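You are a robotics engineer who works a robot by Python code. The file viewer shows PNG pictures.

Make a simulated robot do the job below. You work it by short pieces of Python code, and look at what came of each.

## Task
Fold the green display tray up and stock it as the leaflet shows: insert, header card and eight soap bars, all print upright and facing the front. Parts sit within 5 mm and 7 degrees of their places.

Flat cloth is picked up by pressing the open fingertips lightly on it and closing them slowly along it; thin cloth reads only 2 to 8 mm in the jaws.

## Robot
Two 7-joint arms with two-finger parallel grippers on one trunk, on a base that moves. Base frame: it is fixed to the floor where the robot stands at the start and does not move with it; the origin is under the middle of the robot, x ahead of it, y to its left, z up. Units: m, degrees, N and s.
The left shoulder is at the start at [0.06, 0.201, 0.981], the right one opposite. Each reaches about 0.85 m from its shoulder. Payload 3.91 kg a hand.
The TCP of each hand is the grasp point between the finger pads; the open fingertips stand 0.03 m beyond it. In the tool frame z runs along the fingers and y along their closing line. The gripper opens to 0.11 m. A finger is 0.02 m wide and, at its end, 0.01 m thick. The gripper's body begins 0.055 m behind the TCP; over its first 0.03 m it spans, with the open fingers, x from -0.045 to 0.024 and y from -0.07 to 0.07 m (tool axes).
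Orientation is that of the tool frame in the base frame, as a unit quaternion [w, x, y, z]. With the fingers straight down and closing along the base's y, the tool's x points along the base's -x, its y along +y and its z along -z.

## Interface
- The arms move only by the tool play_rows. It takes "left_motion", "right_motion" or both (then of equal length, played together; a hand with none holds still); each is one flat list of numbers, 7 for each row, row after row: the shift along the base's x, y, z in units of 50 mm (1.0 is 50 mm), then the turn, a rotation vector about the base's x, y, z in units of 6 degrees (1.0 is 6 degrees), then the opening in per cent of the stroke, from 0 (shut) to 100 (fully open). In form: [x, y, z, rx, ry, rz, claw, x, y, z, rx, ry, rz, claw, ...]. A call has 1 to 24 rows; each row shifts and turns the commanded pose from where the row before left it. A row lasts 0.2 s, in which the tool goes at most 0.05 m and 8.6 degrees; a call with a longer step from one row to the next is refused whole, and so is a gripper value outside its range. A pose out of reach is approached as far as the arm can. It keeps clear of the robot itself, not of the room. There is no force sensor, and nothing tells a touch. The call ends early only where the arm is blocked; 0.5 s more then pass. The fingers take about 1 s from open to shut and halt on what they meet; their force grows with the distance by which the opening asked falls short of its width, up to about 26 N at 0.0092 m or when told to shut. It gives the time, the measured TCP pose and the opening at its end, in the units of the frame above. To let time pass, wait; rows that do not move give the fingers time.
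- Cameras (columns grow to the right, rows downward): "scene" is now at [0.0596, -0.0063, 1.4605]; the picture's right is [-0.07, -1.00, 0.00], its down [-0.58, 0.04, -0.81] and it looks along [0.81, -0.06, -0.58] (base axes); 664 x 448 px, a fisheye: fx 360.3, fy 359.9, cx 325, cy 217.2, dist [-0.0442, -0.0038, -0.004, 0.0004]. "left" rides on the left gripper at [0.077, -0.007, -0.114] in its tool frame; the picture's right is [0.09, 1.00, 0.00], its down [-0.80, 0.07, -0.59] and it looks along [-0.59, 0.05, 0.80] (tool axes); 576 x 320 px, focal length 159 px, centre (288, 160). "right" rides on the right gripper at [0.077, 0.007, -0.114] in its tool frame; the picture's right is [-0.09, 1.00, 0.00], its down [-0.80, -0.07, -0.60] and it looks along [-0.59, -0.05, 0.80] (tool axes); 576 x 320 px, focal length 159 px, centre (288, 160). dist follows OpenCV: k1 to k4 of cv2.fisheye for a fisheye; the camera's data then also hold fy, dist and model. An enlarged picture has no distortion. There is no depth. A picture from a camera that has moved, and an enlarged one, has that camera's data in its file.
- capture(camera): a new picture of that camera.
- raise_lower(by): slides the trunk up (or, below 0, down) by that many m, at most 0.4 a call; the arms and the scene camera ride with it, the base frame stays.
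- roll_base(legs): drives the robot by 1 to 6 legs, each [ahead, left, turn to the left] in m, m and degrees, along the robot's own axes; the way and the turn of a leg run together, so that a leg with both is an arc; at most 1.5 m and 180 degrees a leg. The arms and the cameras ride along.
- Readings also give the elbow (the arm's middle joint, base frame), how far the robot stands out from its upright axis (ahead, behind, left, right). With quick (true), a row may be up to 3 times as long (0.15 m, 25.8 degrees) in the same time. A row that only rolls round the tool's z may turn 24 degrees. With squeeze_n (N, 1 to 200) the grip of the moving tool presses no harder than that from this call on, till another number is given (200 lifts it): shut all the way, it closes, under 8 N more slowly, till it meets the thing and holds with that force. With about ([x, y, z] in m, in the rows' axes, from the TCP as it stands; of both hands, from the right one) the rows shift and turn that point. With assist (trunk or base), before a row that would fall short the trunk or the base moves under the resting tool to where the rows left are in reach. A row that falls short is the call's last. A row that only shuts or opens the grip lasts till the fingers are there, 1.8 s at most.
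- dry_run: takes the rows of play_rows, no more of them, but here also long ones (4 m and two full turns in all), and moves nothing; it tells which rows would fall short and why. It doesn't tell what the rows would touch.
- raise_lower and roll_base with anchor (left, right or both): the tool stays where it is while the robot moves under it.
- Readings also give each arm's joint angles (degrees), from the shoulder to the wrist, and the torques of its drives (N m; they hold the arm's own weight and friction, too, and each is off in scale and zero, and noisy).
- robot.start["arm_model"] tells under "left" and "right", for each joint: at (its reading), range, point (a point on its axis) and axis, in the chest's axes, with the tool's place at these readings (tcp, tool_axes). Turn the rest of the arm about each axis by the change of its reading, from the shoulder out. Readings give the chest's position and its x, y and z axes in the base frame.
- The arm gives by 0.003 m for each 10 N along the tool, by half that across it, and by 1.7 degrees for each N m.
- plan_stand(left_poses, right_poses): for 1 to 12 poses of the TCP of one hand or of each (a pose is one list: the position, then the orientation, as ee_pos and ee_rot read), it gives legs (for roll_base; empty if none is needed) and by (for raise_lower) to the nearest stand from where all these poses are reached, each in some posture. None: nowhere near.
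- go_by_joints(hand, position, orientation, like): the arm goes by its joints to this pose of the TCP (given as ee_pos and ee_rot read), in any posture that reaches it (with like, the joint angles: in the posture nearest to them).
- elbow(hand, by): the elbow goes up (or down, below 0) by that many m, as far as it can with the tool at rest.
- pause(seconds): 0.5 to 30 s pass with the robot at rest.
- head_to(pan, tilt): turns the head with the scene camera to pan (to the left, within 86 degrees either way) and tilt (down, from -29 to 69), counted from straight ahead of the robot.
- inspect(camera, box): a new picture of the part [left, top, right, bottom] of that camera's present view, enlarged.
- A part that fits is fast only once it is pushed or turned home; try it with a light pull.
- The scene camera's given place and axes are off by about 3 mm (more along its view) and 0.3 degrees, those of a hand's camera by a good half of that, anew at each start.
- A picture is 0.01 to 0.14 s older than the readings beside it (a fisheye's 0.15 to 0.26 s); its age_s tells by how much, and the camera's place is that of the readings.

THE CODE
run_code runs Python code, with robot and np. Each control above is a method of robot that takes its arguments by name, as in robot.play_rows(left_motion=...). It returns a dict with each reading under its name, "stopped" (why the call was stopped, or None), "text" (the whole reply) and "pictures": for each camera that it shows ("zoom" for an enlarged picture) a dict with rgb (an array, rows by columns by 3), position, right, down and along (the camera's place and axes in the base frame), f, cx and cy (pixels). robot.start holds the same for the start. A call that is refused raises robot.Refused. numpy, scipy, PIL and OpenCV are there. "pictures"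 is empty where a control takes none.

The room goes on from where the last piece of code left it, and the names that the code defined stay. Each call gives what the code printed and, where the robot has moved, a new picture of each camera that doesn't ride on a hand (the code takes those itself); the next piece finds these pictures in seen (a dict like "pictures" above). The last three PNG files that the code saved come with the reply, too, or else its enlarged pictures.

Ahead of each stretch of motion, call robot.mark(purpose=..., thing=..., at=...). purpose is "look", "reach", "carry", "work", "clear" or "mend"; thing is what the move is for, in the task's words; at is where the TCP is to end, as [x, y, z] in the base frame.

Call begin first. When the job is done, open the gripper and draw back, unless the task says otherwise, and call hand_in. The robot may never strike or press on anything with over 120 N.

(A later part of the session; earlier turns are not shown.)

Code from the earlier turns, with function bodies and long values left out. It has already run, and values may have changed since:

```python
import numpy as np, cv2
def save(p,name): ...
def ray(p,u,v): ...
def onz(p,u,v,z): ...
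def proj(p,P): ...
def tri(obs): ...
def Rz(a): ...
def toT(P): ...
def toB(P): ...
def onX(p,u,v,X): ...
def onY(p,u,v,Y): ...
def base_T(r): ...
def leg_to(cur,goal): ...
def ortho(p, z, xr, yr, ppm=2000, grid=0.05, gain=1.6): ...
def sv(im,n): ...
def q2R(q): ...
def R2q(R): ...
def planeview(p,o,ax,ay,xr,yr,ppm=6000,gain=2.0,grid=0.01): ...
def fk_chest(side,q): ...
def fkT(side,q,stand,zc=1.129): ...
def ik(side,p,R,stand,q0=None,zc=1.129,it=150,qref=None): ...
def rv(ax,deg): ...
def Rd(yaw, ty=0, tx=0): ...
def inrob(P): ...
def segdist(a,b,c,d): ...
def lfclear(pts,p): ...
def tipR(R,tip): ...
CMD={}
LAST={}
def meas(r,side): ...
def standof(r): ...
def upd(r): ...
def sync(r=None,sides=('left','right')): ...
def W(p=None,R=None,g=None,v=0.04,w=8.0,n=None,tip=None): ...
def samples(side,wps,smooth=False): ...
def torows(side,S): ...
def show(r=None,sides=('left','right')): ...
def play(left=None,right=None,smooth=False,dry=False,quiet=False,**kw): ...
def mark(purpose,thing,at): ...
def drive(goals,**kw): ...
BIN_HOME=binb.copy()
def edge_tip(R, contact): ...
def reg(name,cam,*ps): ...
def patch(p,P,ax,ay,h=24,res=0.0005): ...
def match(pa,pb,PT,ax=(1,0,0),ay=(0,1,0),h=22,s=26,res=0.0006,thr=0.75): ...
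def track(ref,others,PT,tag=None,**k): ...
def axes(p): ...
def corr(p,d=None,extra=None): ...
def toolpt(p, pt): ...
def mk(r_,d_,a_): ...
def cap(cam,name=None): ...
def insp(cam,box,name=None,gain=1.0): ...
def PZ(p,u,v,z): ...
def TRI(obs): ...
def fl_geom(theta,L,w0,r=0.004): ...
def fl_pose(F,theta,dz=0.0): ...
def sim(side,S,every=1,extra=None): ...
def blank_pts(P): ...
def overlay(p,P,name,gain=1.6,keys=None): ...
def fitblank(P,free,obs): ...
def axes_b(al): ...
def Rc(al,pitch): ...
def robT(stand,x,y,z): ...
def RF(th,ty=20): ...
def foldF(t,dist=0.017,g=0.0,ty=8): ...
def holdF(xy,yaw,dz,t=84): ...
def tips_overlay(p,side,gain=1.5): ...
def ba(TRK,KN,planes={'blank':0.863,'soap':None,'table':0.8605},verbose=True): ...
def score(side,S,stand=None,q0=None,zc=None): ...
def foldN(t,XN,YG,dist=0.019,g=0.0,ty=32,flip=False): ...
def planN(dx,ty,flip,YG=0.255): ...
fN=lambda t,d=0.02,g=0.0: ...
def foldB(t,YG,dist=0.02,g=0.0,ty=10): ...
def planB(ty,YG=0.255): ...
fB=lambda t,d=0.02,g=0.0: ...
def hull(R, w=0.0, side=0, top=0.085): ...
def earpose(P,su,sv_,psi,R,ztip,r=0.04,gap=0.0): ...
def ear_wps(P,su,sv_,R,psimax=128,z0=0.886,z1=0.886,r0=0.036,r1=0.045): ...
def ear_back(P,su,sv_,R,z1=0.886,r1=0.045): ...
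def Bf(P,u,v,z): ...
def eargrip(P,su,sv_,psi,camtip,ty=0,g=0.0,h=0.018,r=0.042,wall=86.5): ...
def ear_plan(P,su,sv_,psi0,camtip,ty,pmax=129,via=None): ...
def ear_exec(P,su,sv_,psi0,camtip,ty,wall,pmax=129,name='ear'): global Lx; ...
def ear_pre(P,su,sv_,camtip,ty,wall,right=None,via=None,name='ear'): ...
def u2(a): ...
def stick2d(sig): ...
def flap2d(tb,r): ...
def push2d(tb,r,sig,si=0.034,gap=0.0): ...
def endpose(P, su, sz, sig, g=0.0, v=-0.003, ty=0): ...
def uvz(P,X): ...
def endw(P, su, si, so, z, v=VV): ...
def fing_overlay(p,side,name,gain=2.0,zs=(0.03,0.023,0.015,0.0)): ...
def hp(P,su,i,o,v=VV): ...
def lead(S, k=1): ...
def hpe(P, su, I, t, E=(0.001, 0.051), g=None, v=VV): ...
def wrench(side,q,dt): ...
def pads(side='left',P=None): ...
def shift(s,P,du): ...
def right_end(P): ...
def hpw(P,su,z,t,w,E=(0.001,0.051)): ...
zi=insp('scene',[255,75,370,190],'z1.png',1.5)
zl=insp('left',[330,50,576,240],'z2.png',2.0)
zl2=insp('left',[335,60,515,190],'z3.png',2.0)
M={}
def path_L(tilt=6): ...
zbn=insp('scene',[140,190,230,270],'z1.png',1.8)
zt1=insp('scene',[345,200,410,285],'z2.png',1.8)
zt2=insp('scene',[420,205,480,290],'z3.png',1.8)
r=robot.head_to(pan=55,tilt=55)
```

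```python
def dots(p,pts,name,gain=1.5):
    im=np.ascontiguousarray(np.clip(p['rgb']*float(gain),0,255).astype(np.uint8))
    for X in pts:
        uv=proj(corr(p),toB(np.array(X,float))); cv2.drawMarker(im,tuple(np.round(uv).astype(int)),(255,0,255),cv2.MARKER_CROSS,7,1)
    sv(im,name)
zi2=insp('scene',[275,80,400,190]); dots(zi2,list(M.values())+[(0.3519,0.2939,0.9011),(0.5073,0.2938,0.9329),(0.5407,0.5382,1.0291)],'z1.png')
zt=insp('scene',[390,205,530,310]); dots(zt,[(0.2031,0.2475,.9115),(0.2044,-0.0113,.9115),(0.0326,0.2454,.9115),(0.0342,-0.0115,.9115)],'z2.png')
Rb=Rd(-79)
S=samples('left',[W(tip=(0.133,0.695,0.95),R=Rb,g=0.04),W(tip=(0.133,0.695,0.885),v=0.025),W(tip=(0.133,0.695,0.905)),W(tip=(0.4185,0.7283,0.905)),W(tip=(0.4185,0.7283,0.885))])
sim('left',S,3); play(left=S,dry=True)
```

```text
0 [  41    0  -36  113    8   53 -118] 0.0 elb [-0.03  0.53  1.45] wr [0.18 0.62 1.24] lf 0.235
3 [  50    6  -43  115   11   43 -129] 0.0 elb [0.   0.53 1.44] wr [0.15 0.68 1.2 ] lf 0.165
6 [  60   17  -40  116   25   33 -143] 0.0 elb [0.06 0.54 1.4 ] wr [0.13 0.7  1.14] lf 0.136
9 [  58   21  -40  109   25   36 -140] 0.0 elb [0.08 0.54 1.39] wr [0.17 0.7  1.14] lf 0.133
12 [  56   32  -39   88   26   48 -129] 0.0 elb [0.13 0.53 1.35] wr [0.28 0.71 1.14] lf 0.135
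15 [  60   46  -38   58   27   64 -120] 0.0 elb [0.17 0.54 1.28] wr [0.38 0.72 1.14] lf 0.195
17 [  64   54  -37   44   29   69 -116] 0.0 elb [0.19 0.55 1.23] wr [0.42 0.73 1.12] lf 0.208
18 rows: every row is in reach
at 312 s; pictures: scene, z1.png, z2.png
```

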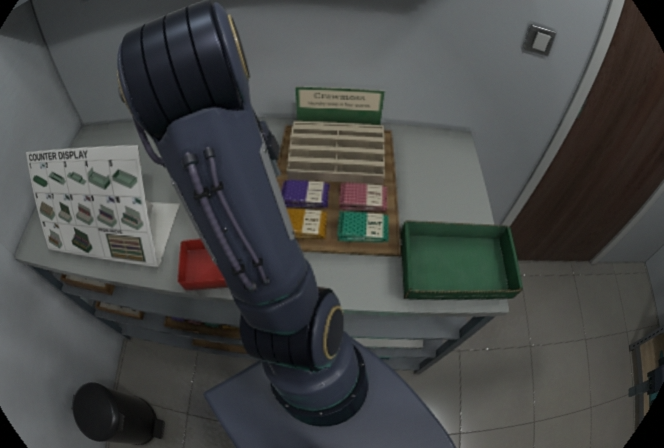

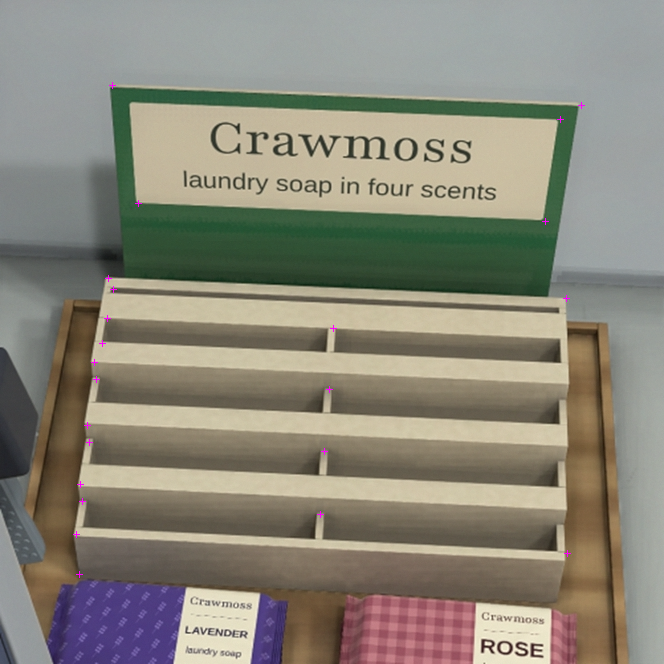

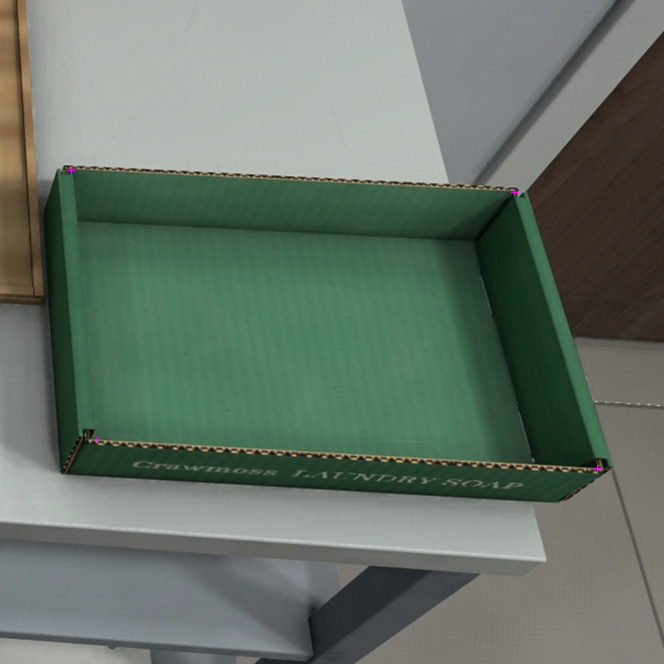

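```python
mark('reach','red bin',(0.133,0.695,0.915))
r=play(left=[W(tip=(0.133,0.695,0.935),R=Rb,g=0.04,v=0.035)])
pl=cap('left'); im,o=tips_overlay(pl,'left',2.0); sv(im,'l.png')
zb_=insp('left',[130,0,400,180],'z1.png',2.0)
```

```text
left tip [0.1324 0.697  0.9339] err mm [-0.5  2.  -1.1] deg [ 0.   0.1 -0.1] w 0.0399 q [  57   12  -43  115   18   37 -139] elb [0.04 0.54 1.42]
at 313 s; pictures: scene, l.png, z1.png
```

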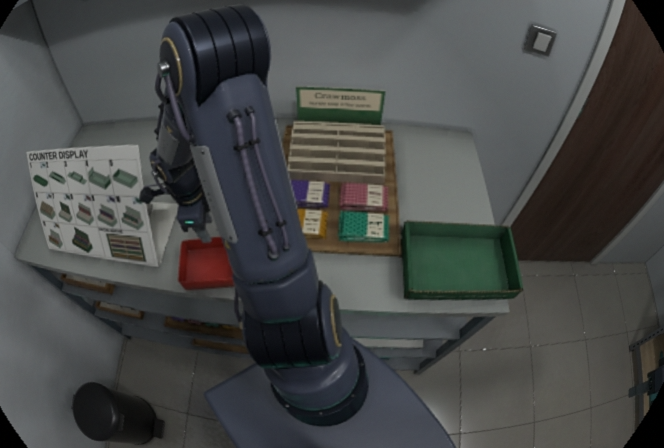

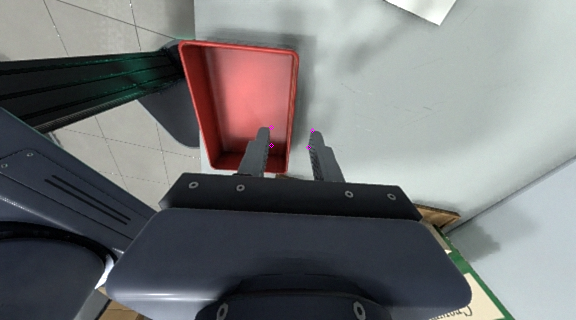

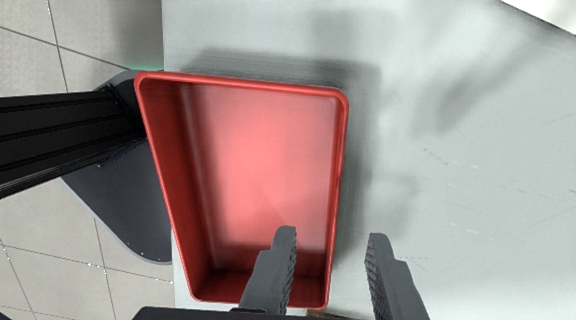

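```python
for uv in [(345,95),(326,303)]: print(np.round(PZ(zb_,*uv,0.905),4))
r=play(left=[W(tip=(0.1335,0.6945,0.885),v=0.025),W(g=0.0,n=1)],squeeze_n=18)
print(r['left_grip_width'])
mark('carry','red bin',(0.4185,0.7283,0.915))
r=play(left=[W(tip=(0.140,0.700,0.903),n=2),W(tip=(0.412,0.7283,0.903),v=0.04),W(tip=(0.4185,0.7275,0.886),n=2)],smooth=True)
pl=cap('left'); sv(np.clip(pl['rgb']*2.0,0,255).astype(np.uint8),'l.png')
```

```text
[0.1187 0.7651 0.905 ]
[0.1466 0.6286 0.905 ]
left tip [0.1324 0.6958 0.8862] err mm [-1.1  1.2  1.2] deg [ 0.2 -0.  -0.1] w 0.0027 q [  64   20  -36  116   29   30 -147] elb [0.07 0.55 1.39]
0.0027
left tip [0.4186 0.7285 0.8862] err mm [0.1 0.9 0.2] deg [ 0.2  0.1 -0.1] w 0.0026 q [  64   53  -35   45   27   68 -116] elb [0.19 0.56 1.24]
at 319 s; pictures: scene, l.png
```

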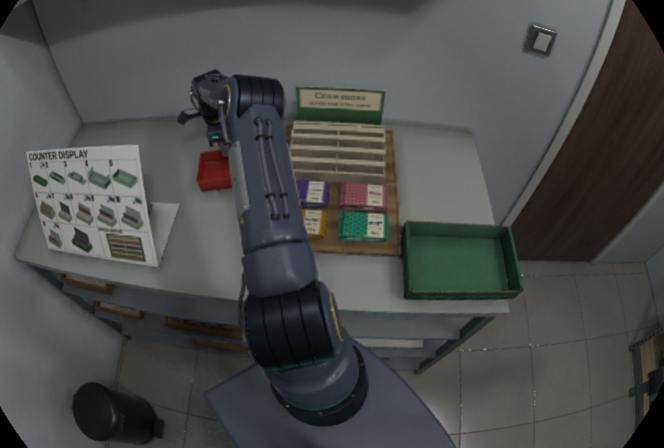

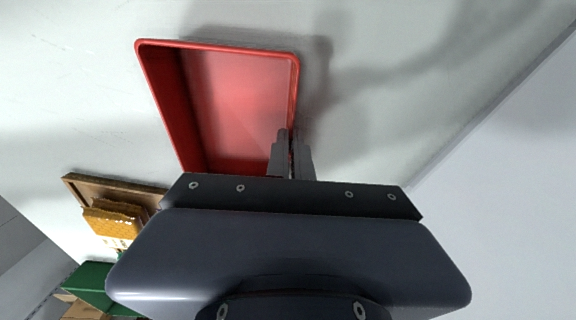

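```python
print([np.round(PZ(pl,*uv,0.905),4) for uv in [(137,42),(298,56)]])
mark('clear','red bin',(0.4185,0.72,0.97))
r=play(left=[W(g=0.0245,n=1)],squeeze_n=200,quiet=True)
Ri=Rd(-89.7)
mark('reach','insert',(0.448,0.4355,0.942))
r=play(left=[W(tip=(0.419,0.7275,0.925),n=2),W(tip=(0.430,0.66,0.965),R=Rd(-83),n=2),W(tip=(0.448,0.47,0.965),R=Ri,n=5),W(tip=(0.448,0.4355,0.947),n=2)],smooth=True)
zg=insp('left',[200,40,400,180]); fing_overlay(zg,'left','z1.png',gain=1.5,zs=(0.03,))
pl=cap('left'); sv(np.clip(pl['rgb']*1.6,0,255).astype(np.uint8),'l.png')
```

```text
[array([0.3029, 0.778 , 0.905 ]), array([0.4025, 0.7986, 0.905 ])]
left tip [0.4488 0.4372 0.9468] err mm [ 0.8  1.5 -0.2] deg [0.3 0.1 0.4] w 0.0245 q [ 27  47 -41  57  18  67 -96] elb [0.16 0.4  1.31]
at 323 s; pictures: scene, z1.png, l.png
```

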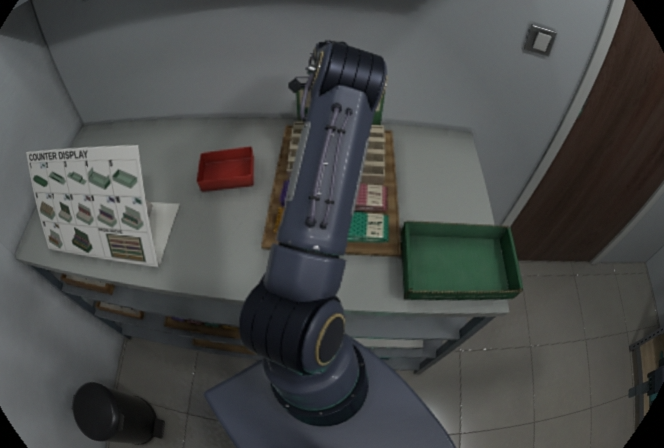

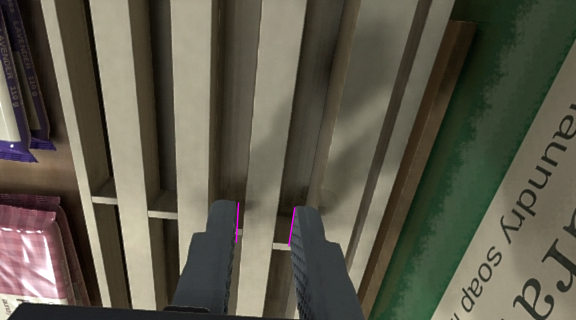

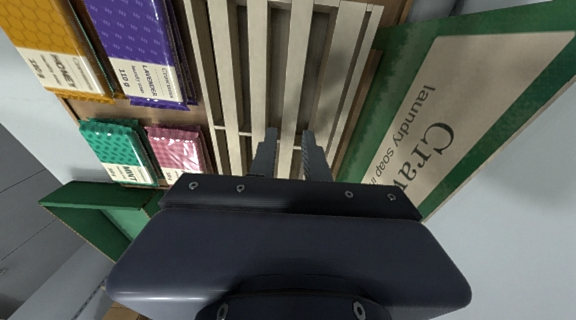

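```python
for z in (0.933,0.936):
    print([np.round(PZ(zg,*uv,z)[:2],4) for uv in [(246,200),(281,200),(264,0),(307,0),(280,243),(280,249)]])
print('back edge',[np.round(PZ(zg,*uv,0.935)[:2],4) for uv in [(458,0),(362,280)]], 'slot',[np.round(PZ(zg,*uv,0.935)[:2],4) for uv in [(426,0),(436,0),(345,265),(352,265)]])
print('holder',[np.round(PZ(zg,*uv,0.885)[:2],4) for uv in [(452,22),(475,24)]])
```

```text
[array([0.4398, 0.4419]), array([0.4562, 0.4436]), array([0.4404, 0.5174]), array([0.4553, 0.5189]), array([0.4588, 0.4201]), array([0.4593, 0.4165])]
[array([0.4398, 0.4433]), array([0.4559, 0.4449]), array([0.4403, 0.5174]), array([0.455 , 0.5189]), array([0.4584, 0.4219]), array([0.4589, 0.4184])]
back edge [array([0.5067, 0.524 ]), array([0.5057, 0.4026])] slot [array([0.4957, 0.523 ]), array([0.4991, 0.5233]), array([0.4942, 0.4113]), array([0.4979, 0.4117])]
holder [array([0.5288, 0.5187]), array([0.5398, 0.519 ])]
at 323 s; pictures: none, as the robot has not moved
```

```python
r=play(left=[W(tip=(0.4475,0.435,0.9125),n=3),W(g=0.0,n=1)])
pg=cap('left'); T_g=meas(LAST,'left')
mark('carry','insert',(0.1365,0.137,0.937))
r=play(left=[W(tip=(0.4475,0.435,0.9185),n=1),W(tip=(0.447,0.435,0.945),n=2)]); print(r['left_joint torques'])
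pl=cap('left'); sv(np.clip(np.vstack([pg['rgb'],pl['rgb']])*1.6,0,255).astype(np.uint8),'l.png')
```

```text
left tip [0.4479 0.4368 0.913 ] err mm [0.5 1.7 0.5] deg [ 0.1  0.1 -0.2] w 0.015 q [ 29  50 -39  58  19  63 -97] elb [0.17 0.4  1.29]
left tip [0.4471 0.4357 0.9436] err mm [ 0.2  0.6 -1.4] deg [0.2 0.2 0. ] w 0.0149 q [ 27  47 -40  58  17  66 -96] elb [0.16 0.41 1.31]
[-4.46, -16.75, -0.6, -4.66, 0.07, 0.01, 0.04]
at 325 s; pictures: scene, l.png
```

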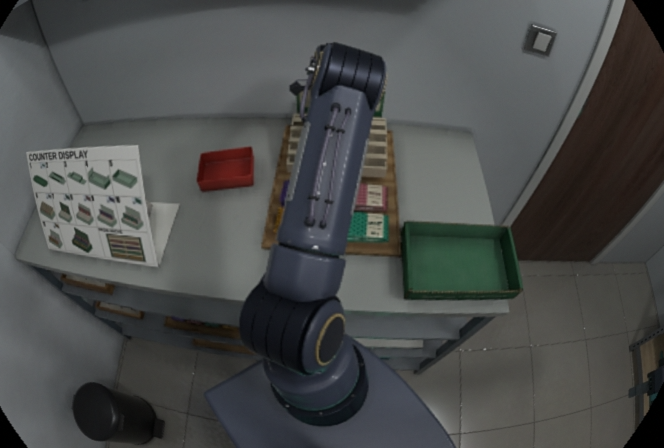

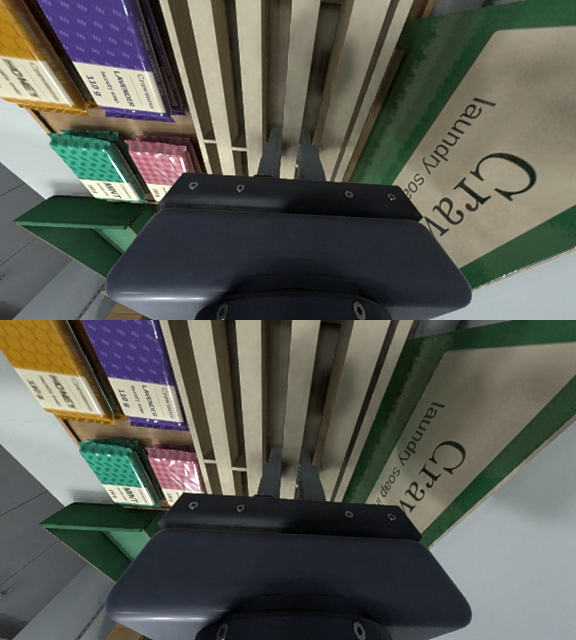

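```python
tI=np.array([0.1365,0.1355,0.966])
wps=[W(tip=(0.440,0.425,0.975),n=2),W(tip=(0.17,0.165,0.980),v=0.038),W(tip=tI+[0.004,0.004,0.006],n=2),W(tip=tI,n=1)]
r=play(left=wps,smooth=True)
pl=cap('left'); sv(np.clip(pl['rgb']*1.6,0,255).astype(np.uint8),'l.png')
zt=insp('scene',[390,185,530,315],'z2.png',1.6)
```

```text
left tip [0.1368 0.1368 0.9651] err mm [ 0.3  1.1 -0.9] deg [0.3 0.1 0. ] w 0.0149 q [-36  42 -46 100  12  48 -48] elb [-0.04  0.29  1.41]
at 329 s; pictures: scene, l.png, z2.png
```

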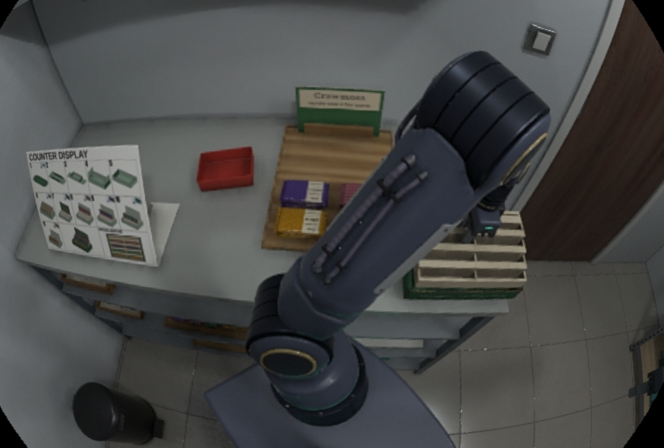

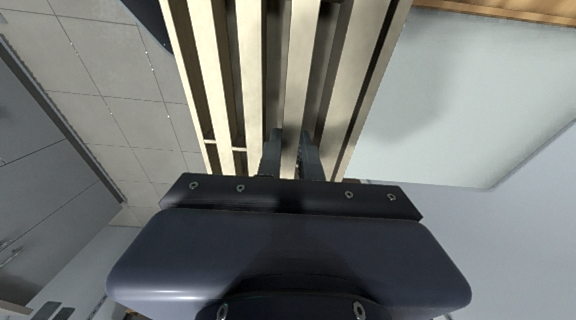

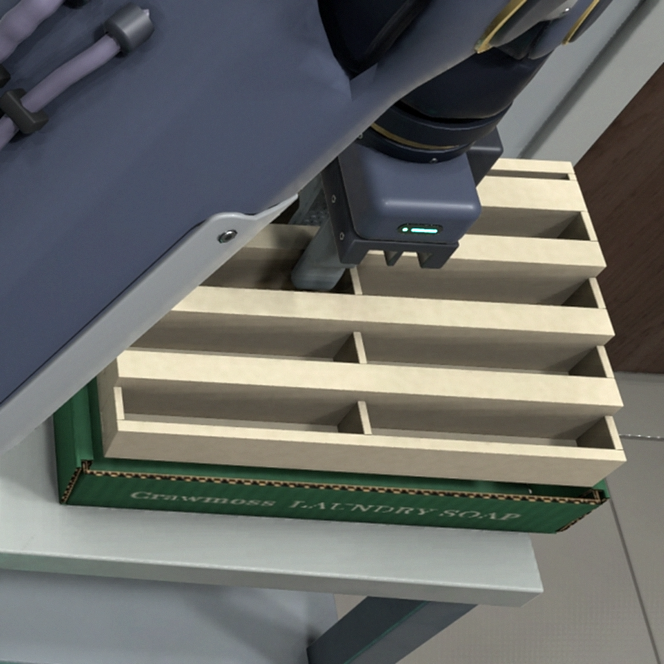

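```python
for z in (0.919,0.922): print(z,'ins bottom',[np.round(PZ(zt,*uv,z)[:2],4) for uv in [(104,457),(594,486)]])
for z in (0.952,0.955): print(z,'ins top',[np.round(PZ(zt,*uv,z)[:2],4) for uv in [(116,431),(625,461)]], 'BR',np.round(PZ(zt,570,161,z+0.032)[:2],4))
for z in (0.9125,0.9155): print(z,'tray',[np.round(PZ(zt,*uv,z)[:2],4) for uv in [(93,469),(93,459),(596,498),(595,490)]])
```

```text
0.919 ins bottom [array([0.0366, 0.2416]), array([ 0.0372, -0.0092])]
0.922 ins bottom [array([0.0353, 0.2423]), array([ 0.0359, -0.0073])]
0.952 ins top [array([0.0363, 0.2426]), array([ 0.0367, -0.0076])] BR [ 0.1973 -0.0092]
0.955 ins top [array([0.0349, 0.2434]), array([ 0.0353, -0.0056])] BR [ 0.195  -0.0071]
0.9125 tray [array([0.0324, 0.2463]), array([0.038 , 0.2459]), array([ 0.0335, -0.0124]), array([ 0.038 , -0.0132])]
0.9155 tray [array([0.0311, 0.247 ]), array([0.0367, 0.2466]), array([ 0.0322, -0.0105]), array([ 0.0366, -0.0113])]
at 329 s; pictures: none, as the robot has not moved
```

```python
tI=tI+[0.0007,0,0]
r=play(left=[W(tip=tI+[0,0,-0.016],n=2)])
p,R=meas(r,'left')
if p[2]-CMD['left']['p'][2]<0.002:
    r=play(left=[W(tip=(tI[0],tI[1],0.915),n=3),W(tip=(tI[0],tI[1],0.9045),n=2)]); print(r['left_joint torques'])
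pl=cap('left'); sv(np.clip(pl['rgb']*1.6,0,255).astype(np.uint8),'l.png')
zt=insp('scene',[390,185,530,315],'z2.png',1.6)
```

```text
left tip [0.1377 0.1375 0.9493] err mm [ 0.5  1.9 -0.7] deg [ 0.1  0.1 -0.1] w 0.0149 q [-34  44 -45 100  12  46 -49] elb [-0.03  0.29  1.4 ]
left tip [0.1378 0.1376 0.9058] err mm [0.6 2.1 1.3] deg [ 0.1  0.1 -0.1] w 0.0149 q [-30  48 -41 101  14  39 -50] elb [-0.02  0.26  1.38]
[-3.68, -9.18, 0.95, -1.69, 0.26, -0.09, -0.04]
at 332 s; pictures: scene, l.png, z2.png
```

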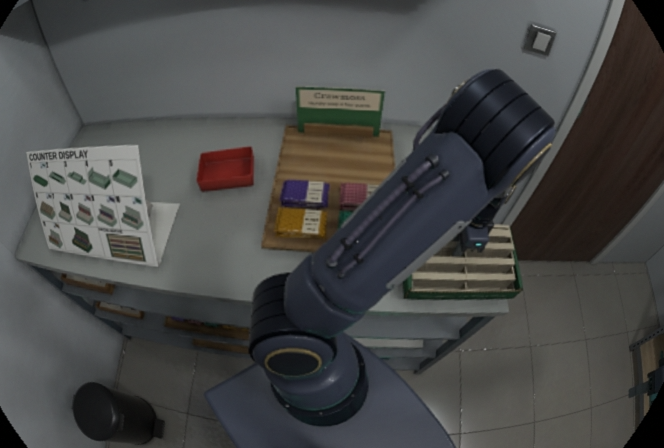

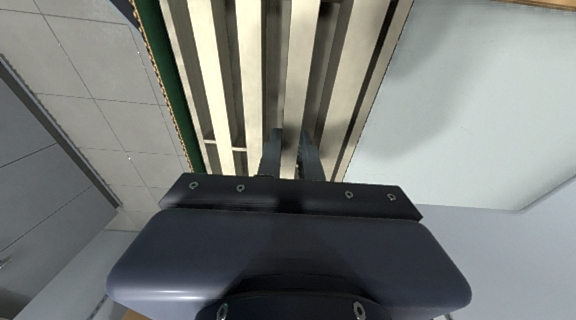

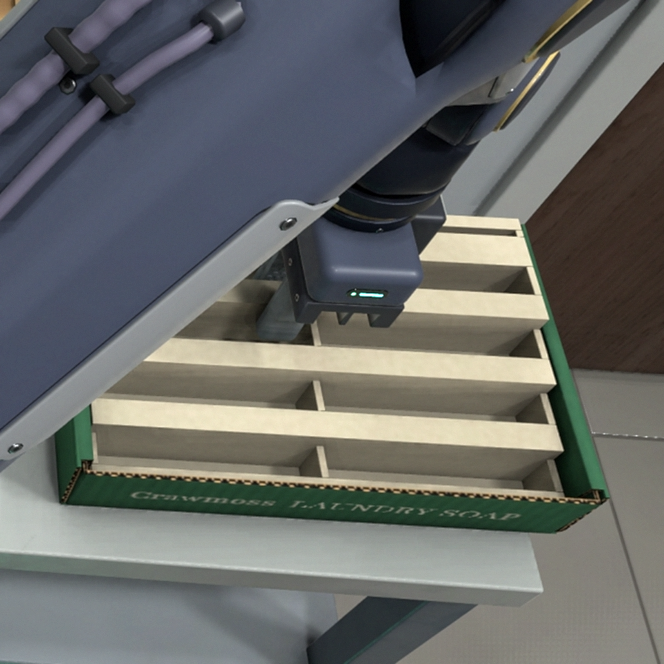

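```python
mark('clear','insert',(0.145,0.14,1.01))
r=play(left=[W(g=0.0245,n=1),W(tip=(0.137,0.136,0.945),n=2),W(tip=(0.165,0.135,0.985),n=2)],smooth=False)
pin=cap('left'); sv(np.clip(pin['rgb']*1.5,0,255).astype(np.uint8),'l.png')
zin=insp('left',[270,0,400,175],'z1.png',1.3)
zh=insp('scene',[285,75,395,150],'z2.png',1.6)
```

```text
left tip [0.1667 0.1359 0.9838] err mm [ 1.8  0.9 -1.2] deg [0.1 0.1 0.4] w 0.0248 q [-33  41 -46  95  11  53 -49] elb [-0.02  0.3   1.41]
at 334 s; pictures: scene, l.png, z1.png, z2.png
```

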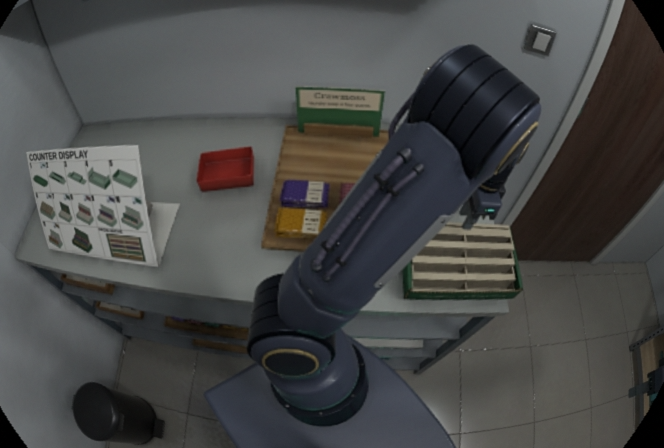

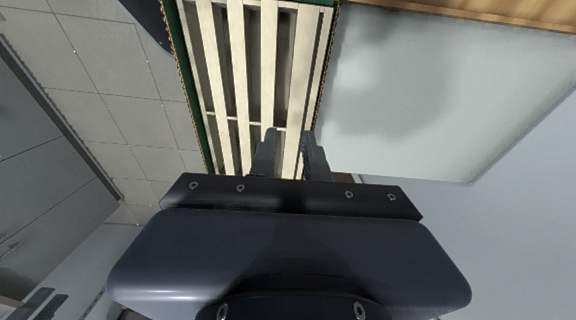

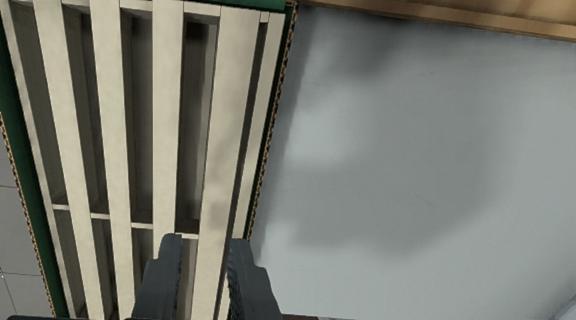

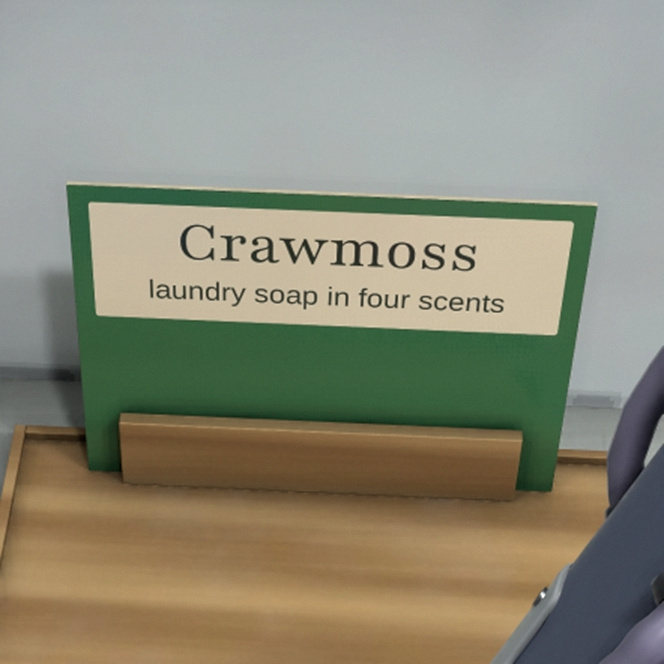

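```python
zs1=insp('left',[305,0,345,40],'z1.png',1.3)
zs2=insp('scene',[470,212,525,250],'z2.png',1.1)
for z in (0.9265,0.929):
    print(z,'slot',[np.round(PZ(zin,*uv,z)[:2],4) for uv in [(260,23),(268,24),(227,240),(232,240)]],'ins BL',np.round(PZ(zin,285,13,z)[:2],4),'div4',np.round(PZ(zin,188,236,z)[:2],4))
print('hTL',TRI([(zh,67,184),(zi,117,66)]),'hTR',TRI([(zh,597,206),(zl,331,301)]))
print('hBL',TRI([(zh,88,470),(zl2,438,73)]))
for z in (0.866,0.869): print([np.round(PZ(zh,*uv,z),4) for uv in [(88,470),(552,491),(123,483),(516,499)]])
print([np.round(toT(onX(corr(zh),*uv,0.524)),4) if False else 0 for uv in []])
for t in (6,8,10,12):
    Rh=Rd(-90,0,-t); S=samples('left',[W(tip=(0.35,0.35,1.06),R=Rh),W(tip=(0.535,0.4185,1.05)),W(tip=(0.539,0.4185,1.010)),W(tip=(0.539,0.4185,1.06))]); print(t,score('left',S))
```

```text
0.9265 slot [array([0.1838, 0.2408]), array([0.188 , 0.2408]), array([0.1851, 0.1176]), array([0.1889, 0.1179])] ins BL [0.1957 0.2457] div4 [0.1551 0.1179]
0.929 slot [array([0.1835, 0.2404]), array([0.1877, 0.2405]), array([0.1847, 0.1188]), array([0.1885, 0.1191])] ins BL [0.1952 0.2453] div4 [0.1551 0.1191]
hTL (array([0.536 , 0.5367, 1.0316]), array([0.0002, 0.0002])) hTR (array([0.5394, 0.2987, 1.0282]), array([0.0006, 0.0006]))
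hBL (array([0.5308, 0.5369, 0.8688]), array([0.0001, 0.0001]))
[array([0.5341, 0.5375, 0.866 ]), array([0.534 , 0.2987, 0.866 ]), array([0.5256, 0.5184, 0.866 ]), array([0.5268, 0.3171, 0.866 ])]
[array([0.5308, 0.5369, 0.869 ]), array([0.5306, 0.2991, 0.869 ]), array([0.5223, 0.518 , 0.869 ]), array([0.5235, 0.3175, 0.869 ])]
[]
6 {'err': np.float64(0.054), 'margin': array([ 85,  55,  94,   2, 139,  14,  81]), 'step': 32, 'qend': array([ 44,  63, -39,   4,  25, 101, -85]), 'elbmin': array([-0.02,  0.31,  1.2 ]), 'elbmax': array([0.21, 0.44, 1.43])}
8 {'err': np.float64(0.0), 'margin': array([ 89,  59,  94,   4, 141,  22,  80]), 'step': 24, 'qend': array([ 40,  59, -40,   6,  23,  93, -88]), 'elbmin': array([-0.02,  0.31,  1.23]), 'elbmax': array([0.2 , 0.43, 1.43])}
10 {'err': np.float64(0.0), 'margin': array([ 94,  63,  93,  17, 142,  30,  80]), 'step': 20, 'qend': array([ 35,  54, -41,  19,  22,  85, -90]), 'elbmin': array([-0.02,  0.31,  1.26]), 'elbmax': array([0.19, 0.42, 1.43])}
12 {'err': np.float64(0.0), 'margin': array([ 97,  65,  92,  24, 143,  35,  79]), 'step': 17, 'qend': array([ 32,  51, -42,  26,  21,  80, -91]), 'elbmin': array([-0.02,  0.31,  1.27]), 'elbmax': array([0.18, 0.41, 1.43])}
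at 334 s; pictures: z1.png, z2.png
```

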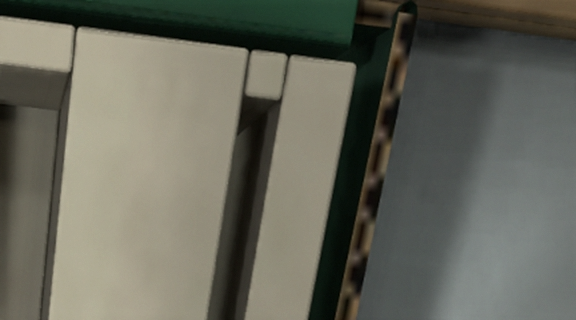

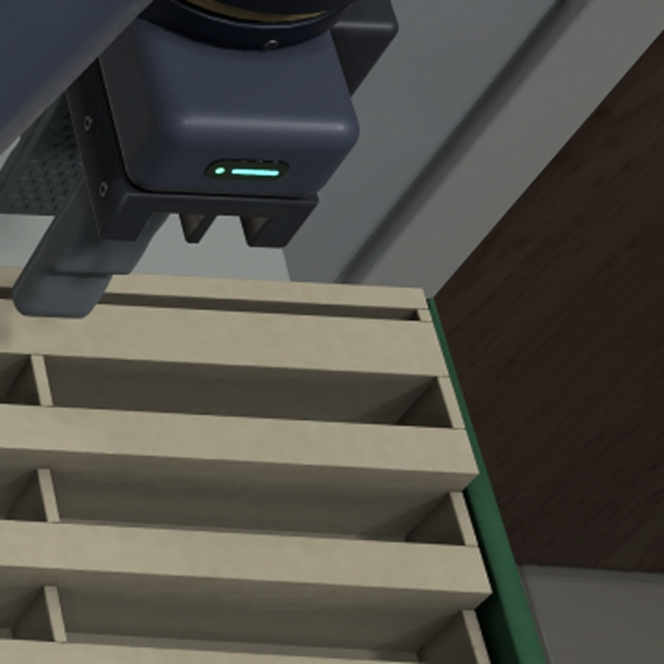

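```python
Rh=Rd(-90,0,-10)
mark('reach','header card',(0.529,0.4175,1.043))
S=samples('left',[W(tip=(0.33,0.33,1.045),R=Rd(-90,0,-6),g=0.036,v=0.045),W(tip=(0.50,0.4165,1.046),R=Rd(-90,0,-11),v=0.04),W(tip=(0.533,0.4165,1.040),R=Rh,n=2)],smooth=True)
play(left=S,dry=True)
r=play(left=S)
zg=insp('left',[200,0,400,180]); fing_overlay(zg,'left','z1.png',gain=1.5,zs=(0.03,))
pl=cap('left'); sv(np.clip(pl['rgb']*1.6,0,255).astype(np.uint8),'l.png')
```

```text
13 rows: every row is in reach
left tip [0.533  0.4199 1.0394] err mm [-0.1  3.3 -0.6] deg [ 0.2 -0.   0.1] w 0.0361 q [ 32  51 -41  30  20  78 -92] elb [0.18 0.42 1.28]
at 337 s; pictures: scene, z1.png, l.png
```

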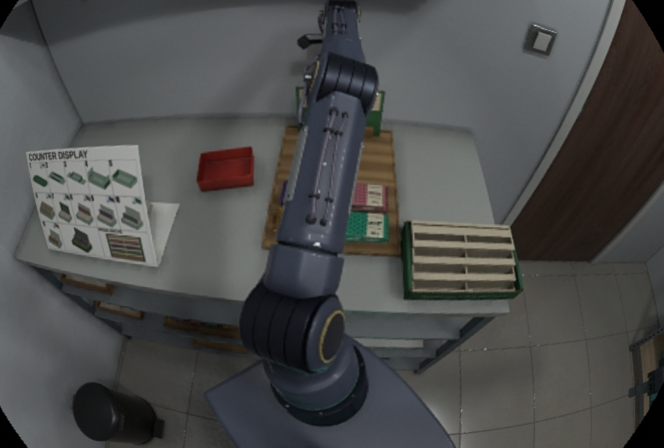

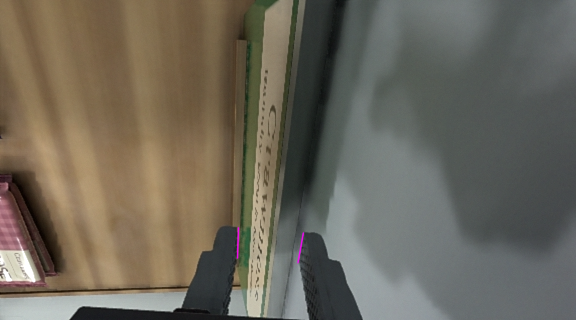

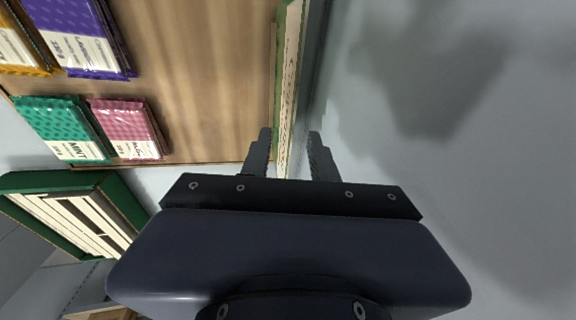

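```python
print([np.round(PZ(zg,*uv,1.031),4) for uv in [(272,240),(303,0)]])
r=play(left=[W(tip=(0.5355,0.4150,1.0135),n=2),W(g=0.016,n=1)],quiet=True)
r=play(left=[W(tip=(0.532,0.4150,1.0135),g=0.0,n=1),W(n=4)],squeeze_n=9)
mark('carry','header card',(0.187,0.119,1.05))
r=play(left=[W(tip=(0.5305,0.415,1.023),n=1),W(tip=(0.528,0.415,1.036),n=1)]); print(r['left_joint torques'])
pl=cap('left'); sv(np.clip(pl['rgb']*1.6,0,255).astype(np.uint8),'l.png')
zh2=insp('scene',[285,65,395,150],'z2.png',1.6)
```

```text
[array([0.5365, 0.419 , 1.031 ]), array([0.5381, 0.5226, 1.031 ])]
left tip [0.5307 0.4167 1.0128] err mm [-1.   1.6 -0.6] deg [0.1 0.6 0.2] w 0.0042 q [ 31  52 -40  33  19  75 -92] elb [0.18 0.41 1.27]
left tip [0.5266 0.4164 1.0351] err mm [-1.3  1.5 -0.8] deg [-0.1  0.2 -0.1] w 0.0042 q [ 30  50 -40  34  18  76 -92] elb [0.17 0.41 1.29]
[-4.79, -18.58, -0.11, -4.95, 0.17, -0.75, 0.0]
at 341 s; pictures: scene, l.png, z2.png
```

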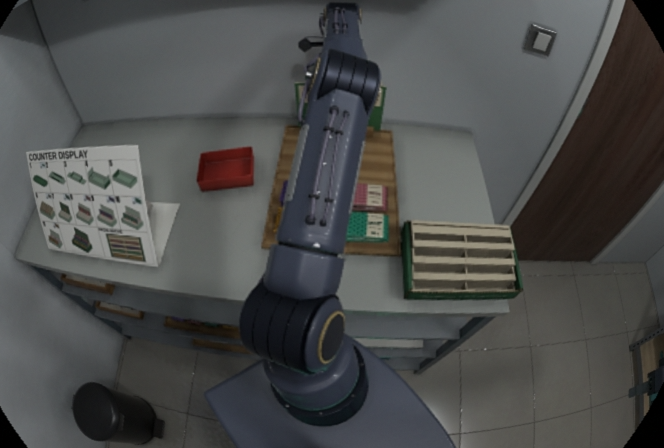

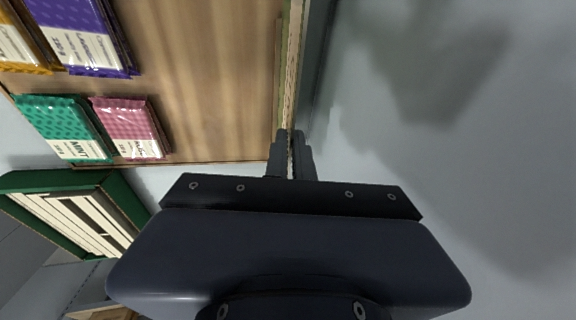

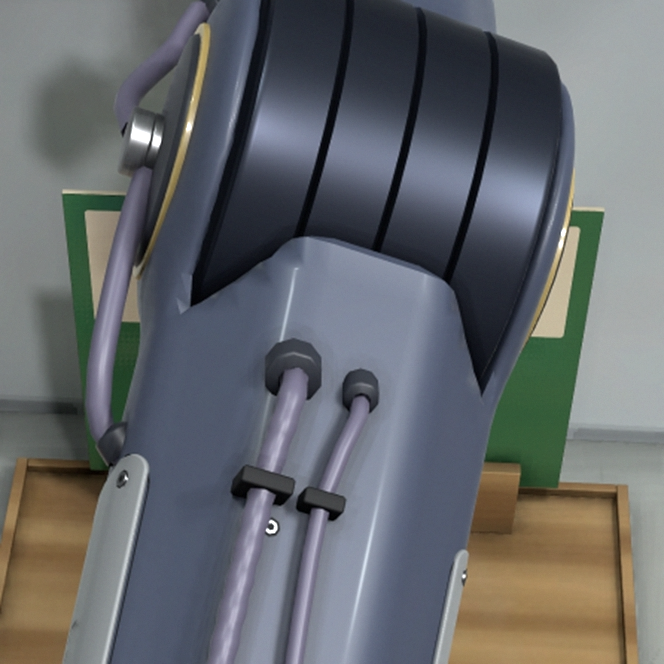

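```python
r=play(left=[W(tip=(0.526,0.415,1.050),n=1),W(tip=(0.523,0.415,1.066),R=Rd(-90,0,-11),n=1)],quiet=True)
Rs=Rd(-89.5,3)
S=samples('left',[W(tip=(0.47,0.405,1.085),R=Rd(-90,0,-8),n=2),W(tip=(0.32,0.33,1.098),R=Rd(-90,1,-2),v=0.04),W(tip=(0.20,0.14,1.098),R=Rs,v=0.04),W(tip=(0.1862,0.1215,1.085),n=2)],smooth=True)
r=play(left=S,squeeze_n=200)
zg=insp('left',[250,0,340,140],'z1.png',1.6)
zs2=insp('scene',[400,150,540,260],'z2.png',1.4)
pl=cap('left'); sv(np.clip(pl['rgb']*1.6,0,255).astype(np.uint8),'l.png')
```

```text
left tip [0.1876 0.124  1.086 ] err mm [1.4 2.5 1. ] deg [ 0.1 -0.1 -0.1] w 0.0018 q [-34  33 -46  84   6  67 -47] elb [-0.02  0.34  1.43]
at 346 s; pictures: scene, z1.png, z2.png, l.png
```

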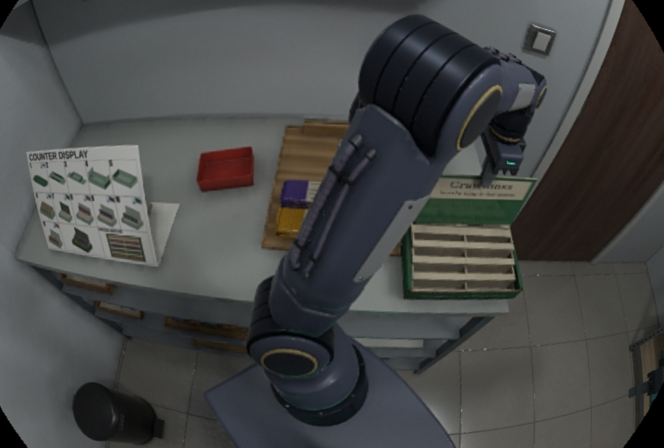

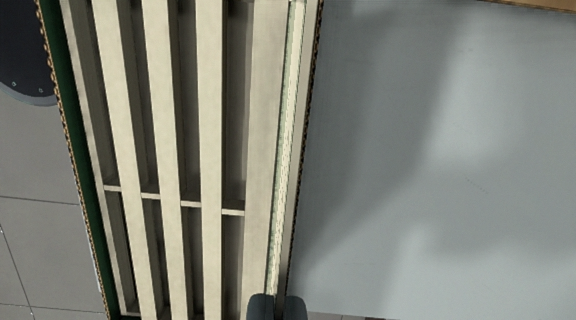

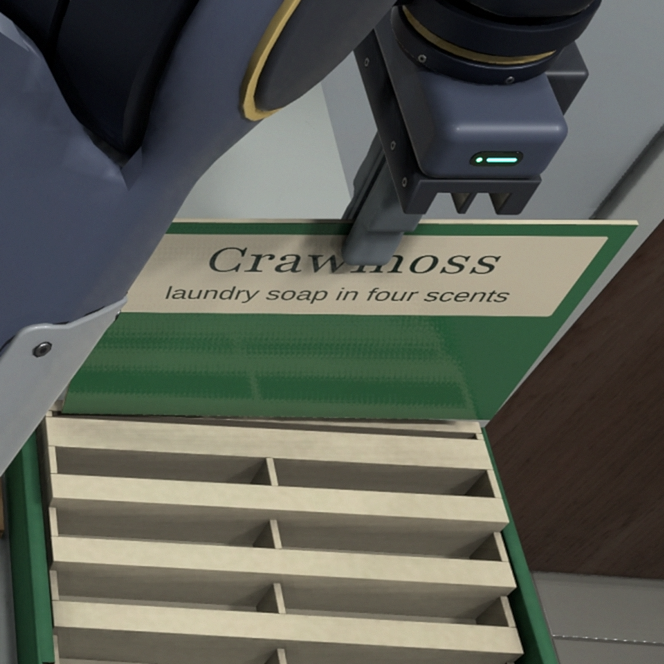

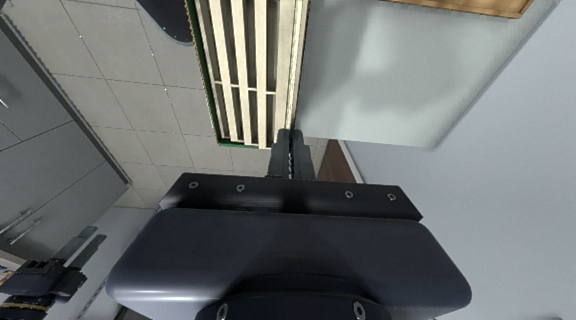

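```python
za=insp('left',[275,0,323,40],'z1.png',1.3)
zb=insp('left',[268,70,316,110],'z3.png',1.3)
zs3=insp('scene',[405,205,440,240],'z2.png',1.3)
```

```text
at 346 s; pictures: z1.png, z3.png, z2.png
```

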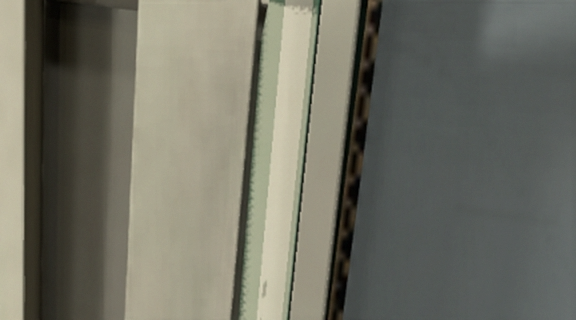

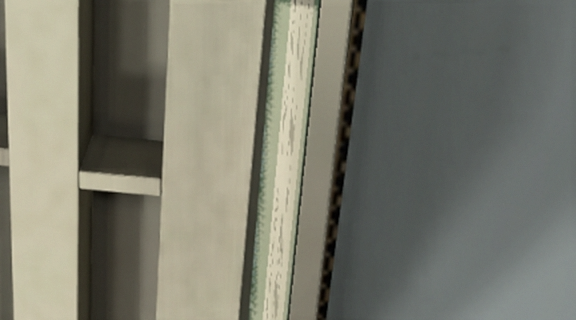

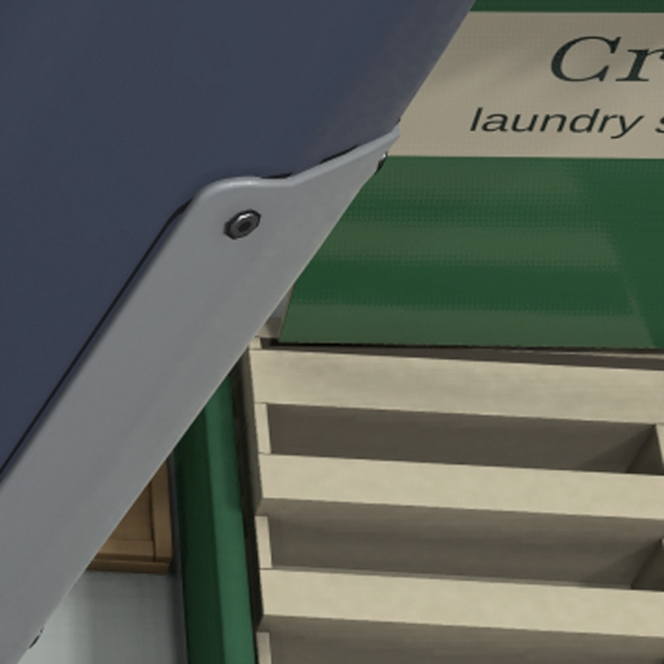

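```python
zt_=0.9275
print('slot left end front/back',np.round(PZ(zs3,261,350,zt_),4),np.round(PZ(zs3,259,337,zt_),4))
for X in (0.1845,0.186): print(X,'card BL',np.round(onX(corr(zs3),278,342,X),4),'BR',np.round(onX(corr(zs2),490,420,X+0.002),4),'TR',np.round(onX(corr(zs2),638,223,X+0.002),4))
print('slot right end',np.round(PZ(zs2,477,438,zt_),4),np.round(PZ(zs2,475,432,zt_),4))
print('L cam slot front',[np.round(PZ(p_,*uv,zt_)[:2],4) for p_,uv in [(za,(257,20)),(za,(233,300)),(zb,(253,180)),(zb,(242,300))]])
print('L cam card front',[np.round(PZ(p_,*uv,z)[:2],4) for p_,uv,z in [(za,(265,20),0.931),(za,(241,300),0.934),(zb,(263,180),0.938),(zb,(251,300),0.94)]])
```

```text
slot left end front/back [0.1838 0.2391 0.9275] [0.1887 0.2394 0.9275]
0.1845 card BL [0.1845 0.2346 0.9315] BR [ 0.1865 -0.0034  0.9447] TR [0.1865 0.0057 1.11  ]
0.186 card BL [0.186  0.234  0.9293] BR [ 0.188  -0.0048  0.9426] TR [0.188  0.0043 1.1085]
slot right end [ 0.1855 -0.0038  0.9275] [ 0.1896 -0.0037  0.9275]
L cam slot front [array([0.1828, 0.2381]), array([0.1828, 0.2008]), array([0.1833, 0.1221]), array([0.1832, 0.0945])]
L cam card front [array([0.184 , 0.2379]), array([0.1841, 0.2012]), array([0.1853, 0.1254]), array([0.185 , 0.0995])]
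at 346 s; pictures: none, as the robot has not moved
```

```python
p0,R0=CMD['left']['p'].copy(),CMD['left']['R'].copy()
c=np.array([0.117,0,0.03+0.146]); C0=p0+R0@c
def cardpose(d,ty):
    R=Rd(-89.6,ty); return (C0+np.array(d)-R@c,R,0.0)
S=[cardpose((-0.0003,0,-0.004),3),cardpose((-0.0003,0.0005,-0.009),3),cardpose((-0.0003,0.0015,-0.010),2),cardpose((-0.0003,0.0023,-0.010),1),cardpose((-0.0003,0.0025,-0.011),0)]
r=play(left=S)
zs2=insp('scene',[400,150,540,260],'z2.png',1.4)
za=insp('left',[265,0,335,110],'z1.png',1.3)
```

```text
left tip [0.1856 0.1184 1.0682] err mm [-0.3  2.3  0.1] deg [-0.1 -0.3  0. ] w 0.0018 q [-34  37 -46  83   6  67 -46] elb [-0.03  0.32  1.42]
at 348 s; pictures: scene, z2.png, z1.png
```

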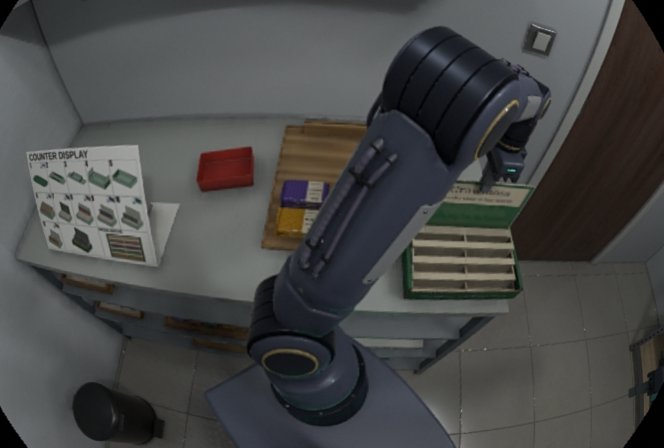

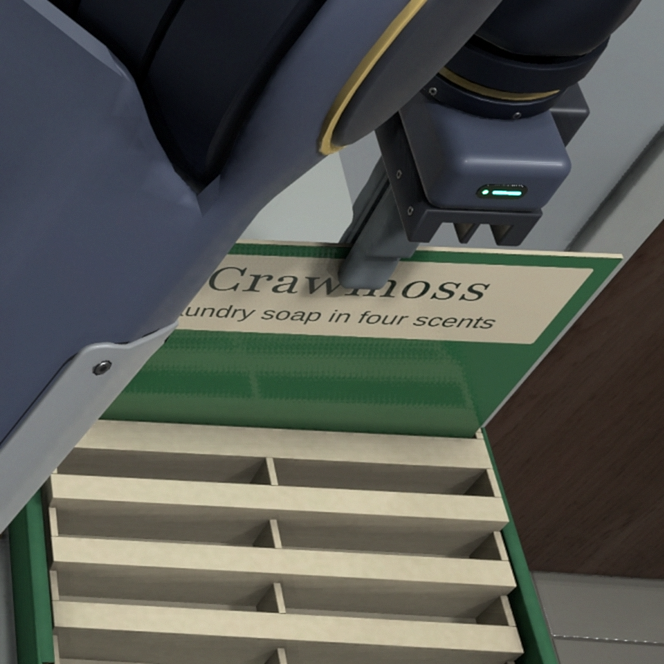

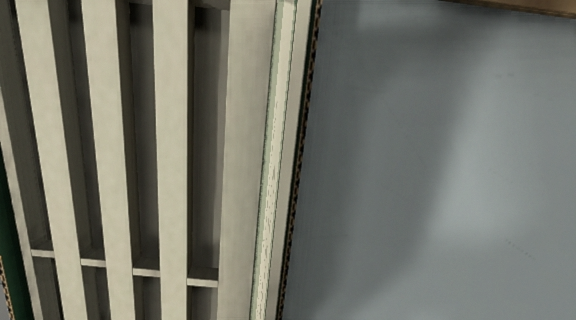

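```python
t0=CMD['left']['p']+0.03*CMD['left']['R'][:,2]
for dz,n in [(0.030,3),(0.042,2),(0.049,1),(0.056,1)]:
    r=play(left=[W(tip=t0-[0,0,dz],n=n)],squeeze_n=14); print(r['left_joint torques'])
    p,R=meas(r,'left')
    if p[2]-CMD['left']['p'][2]>0.0015: break
zs2=insp('scene',[400,150,540,260],'z2.png',1.4)
```

```text
left tip [0.1869 0.1186 1.0379] err mm [ 1.   2.4 -0.2] deg [-0.1 -0.2  0. ] w 0.0023 q [-32  39 -44  86   7  63 -46] elb [-0.02  0.31  1.42]
[-4.88, -10.69, 0.52, -4.16, 0.08, -0.09, -0.06]
left tip [0.1858 0.1175 1.0268] err mm [-0.1  1.3  0.7] deg [-0.1 -0.2 -0.1] w 0.0023 q [-31  40 -44  86   7  61 -47] elb [-0.02  0.3   1.41]
[-4.39, -10.17, 0.44, -4.48, 0.13, 0.04, 0.03]
left tip [0.1865 0.1161 1.026 ] err mm [0.6 0.  6.9] deg [-0.2 -0.3 -0.1] w 0.0024 q [-31  40 -44  86   7  61 -47] elb [-0.02  0.3   1.41]
[-2.09, -6.22, 0.81, -1.49, 0.1, -0.13, -0.03]
at 350 s; pictures: scene, z2.png
```

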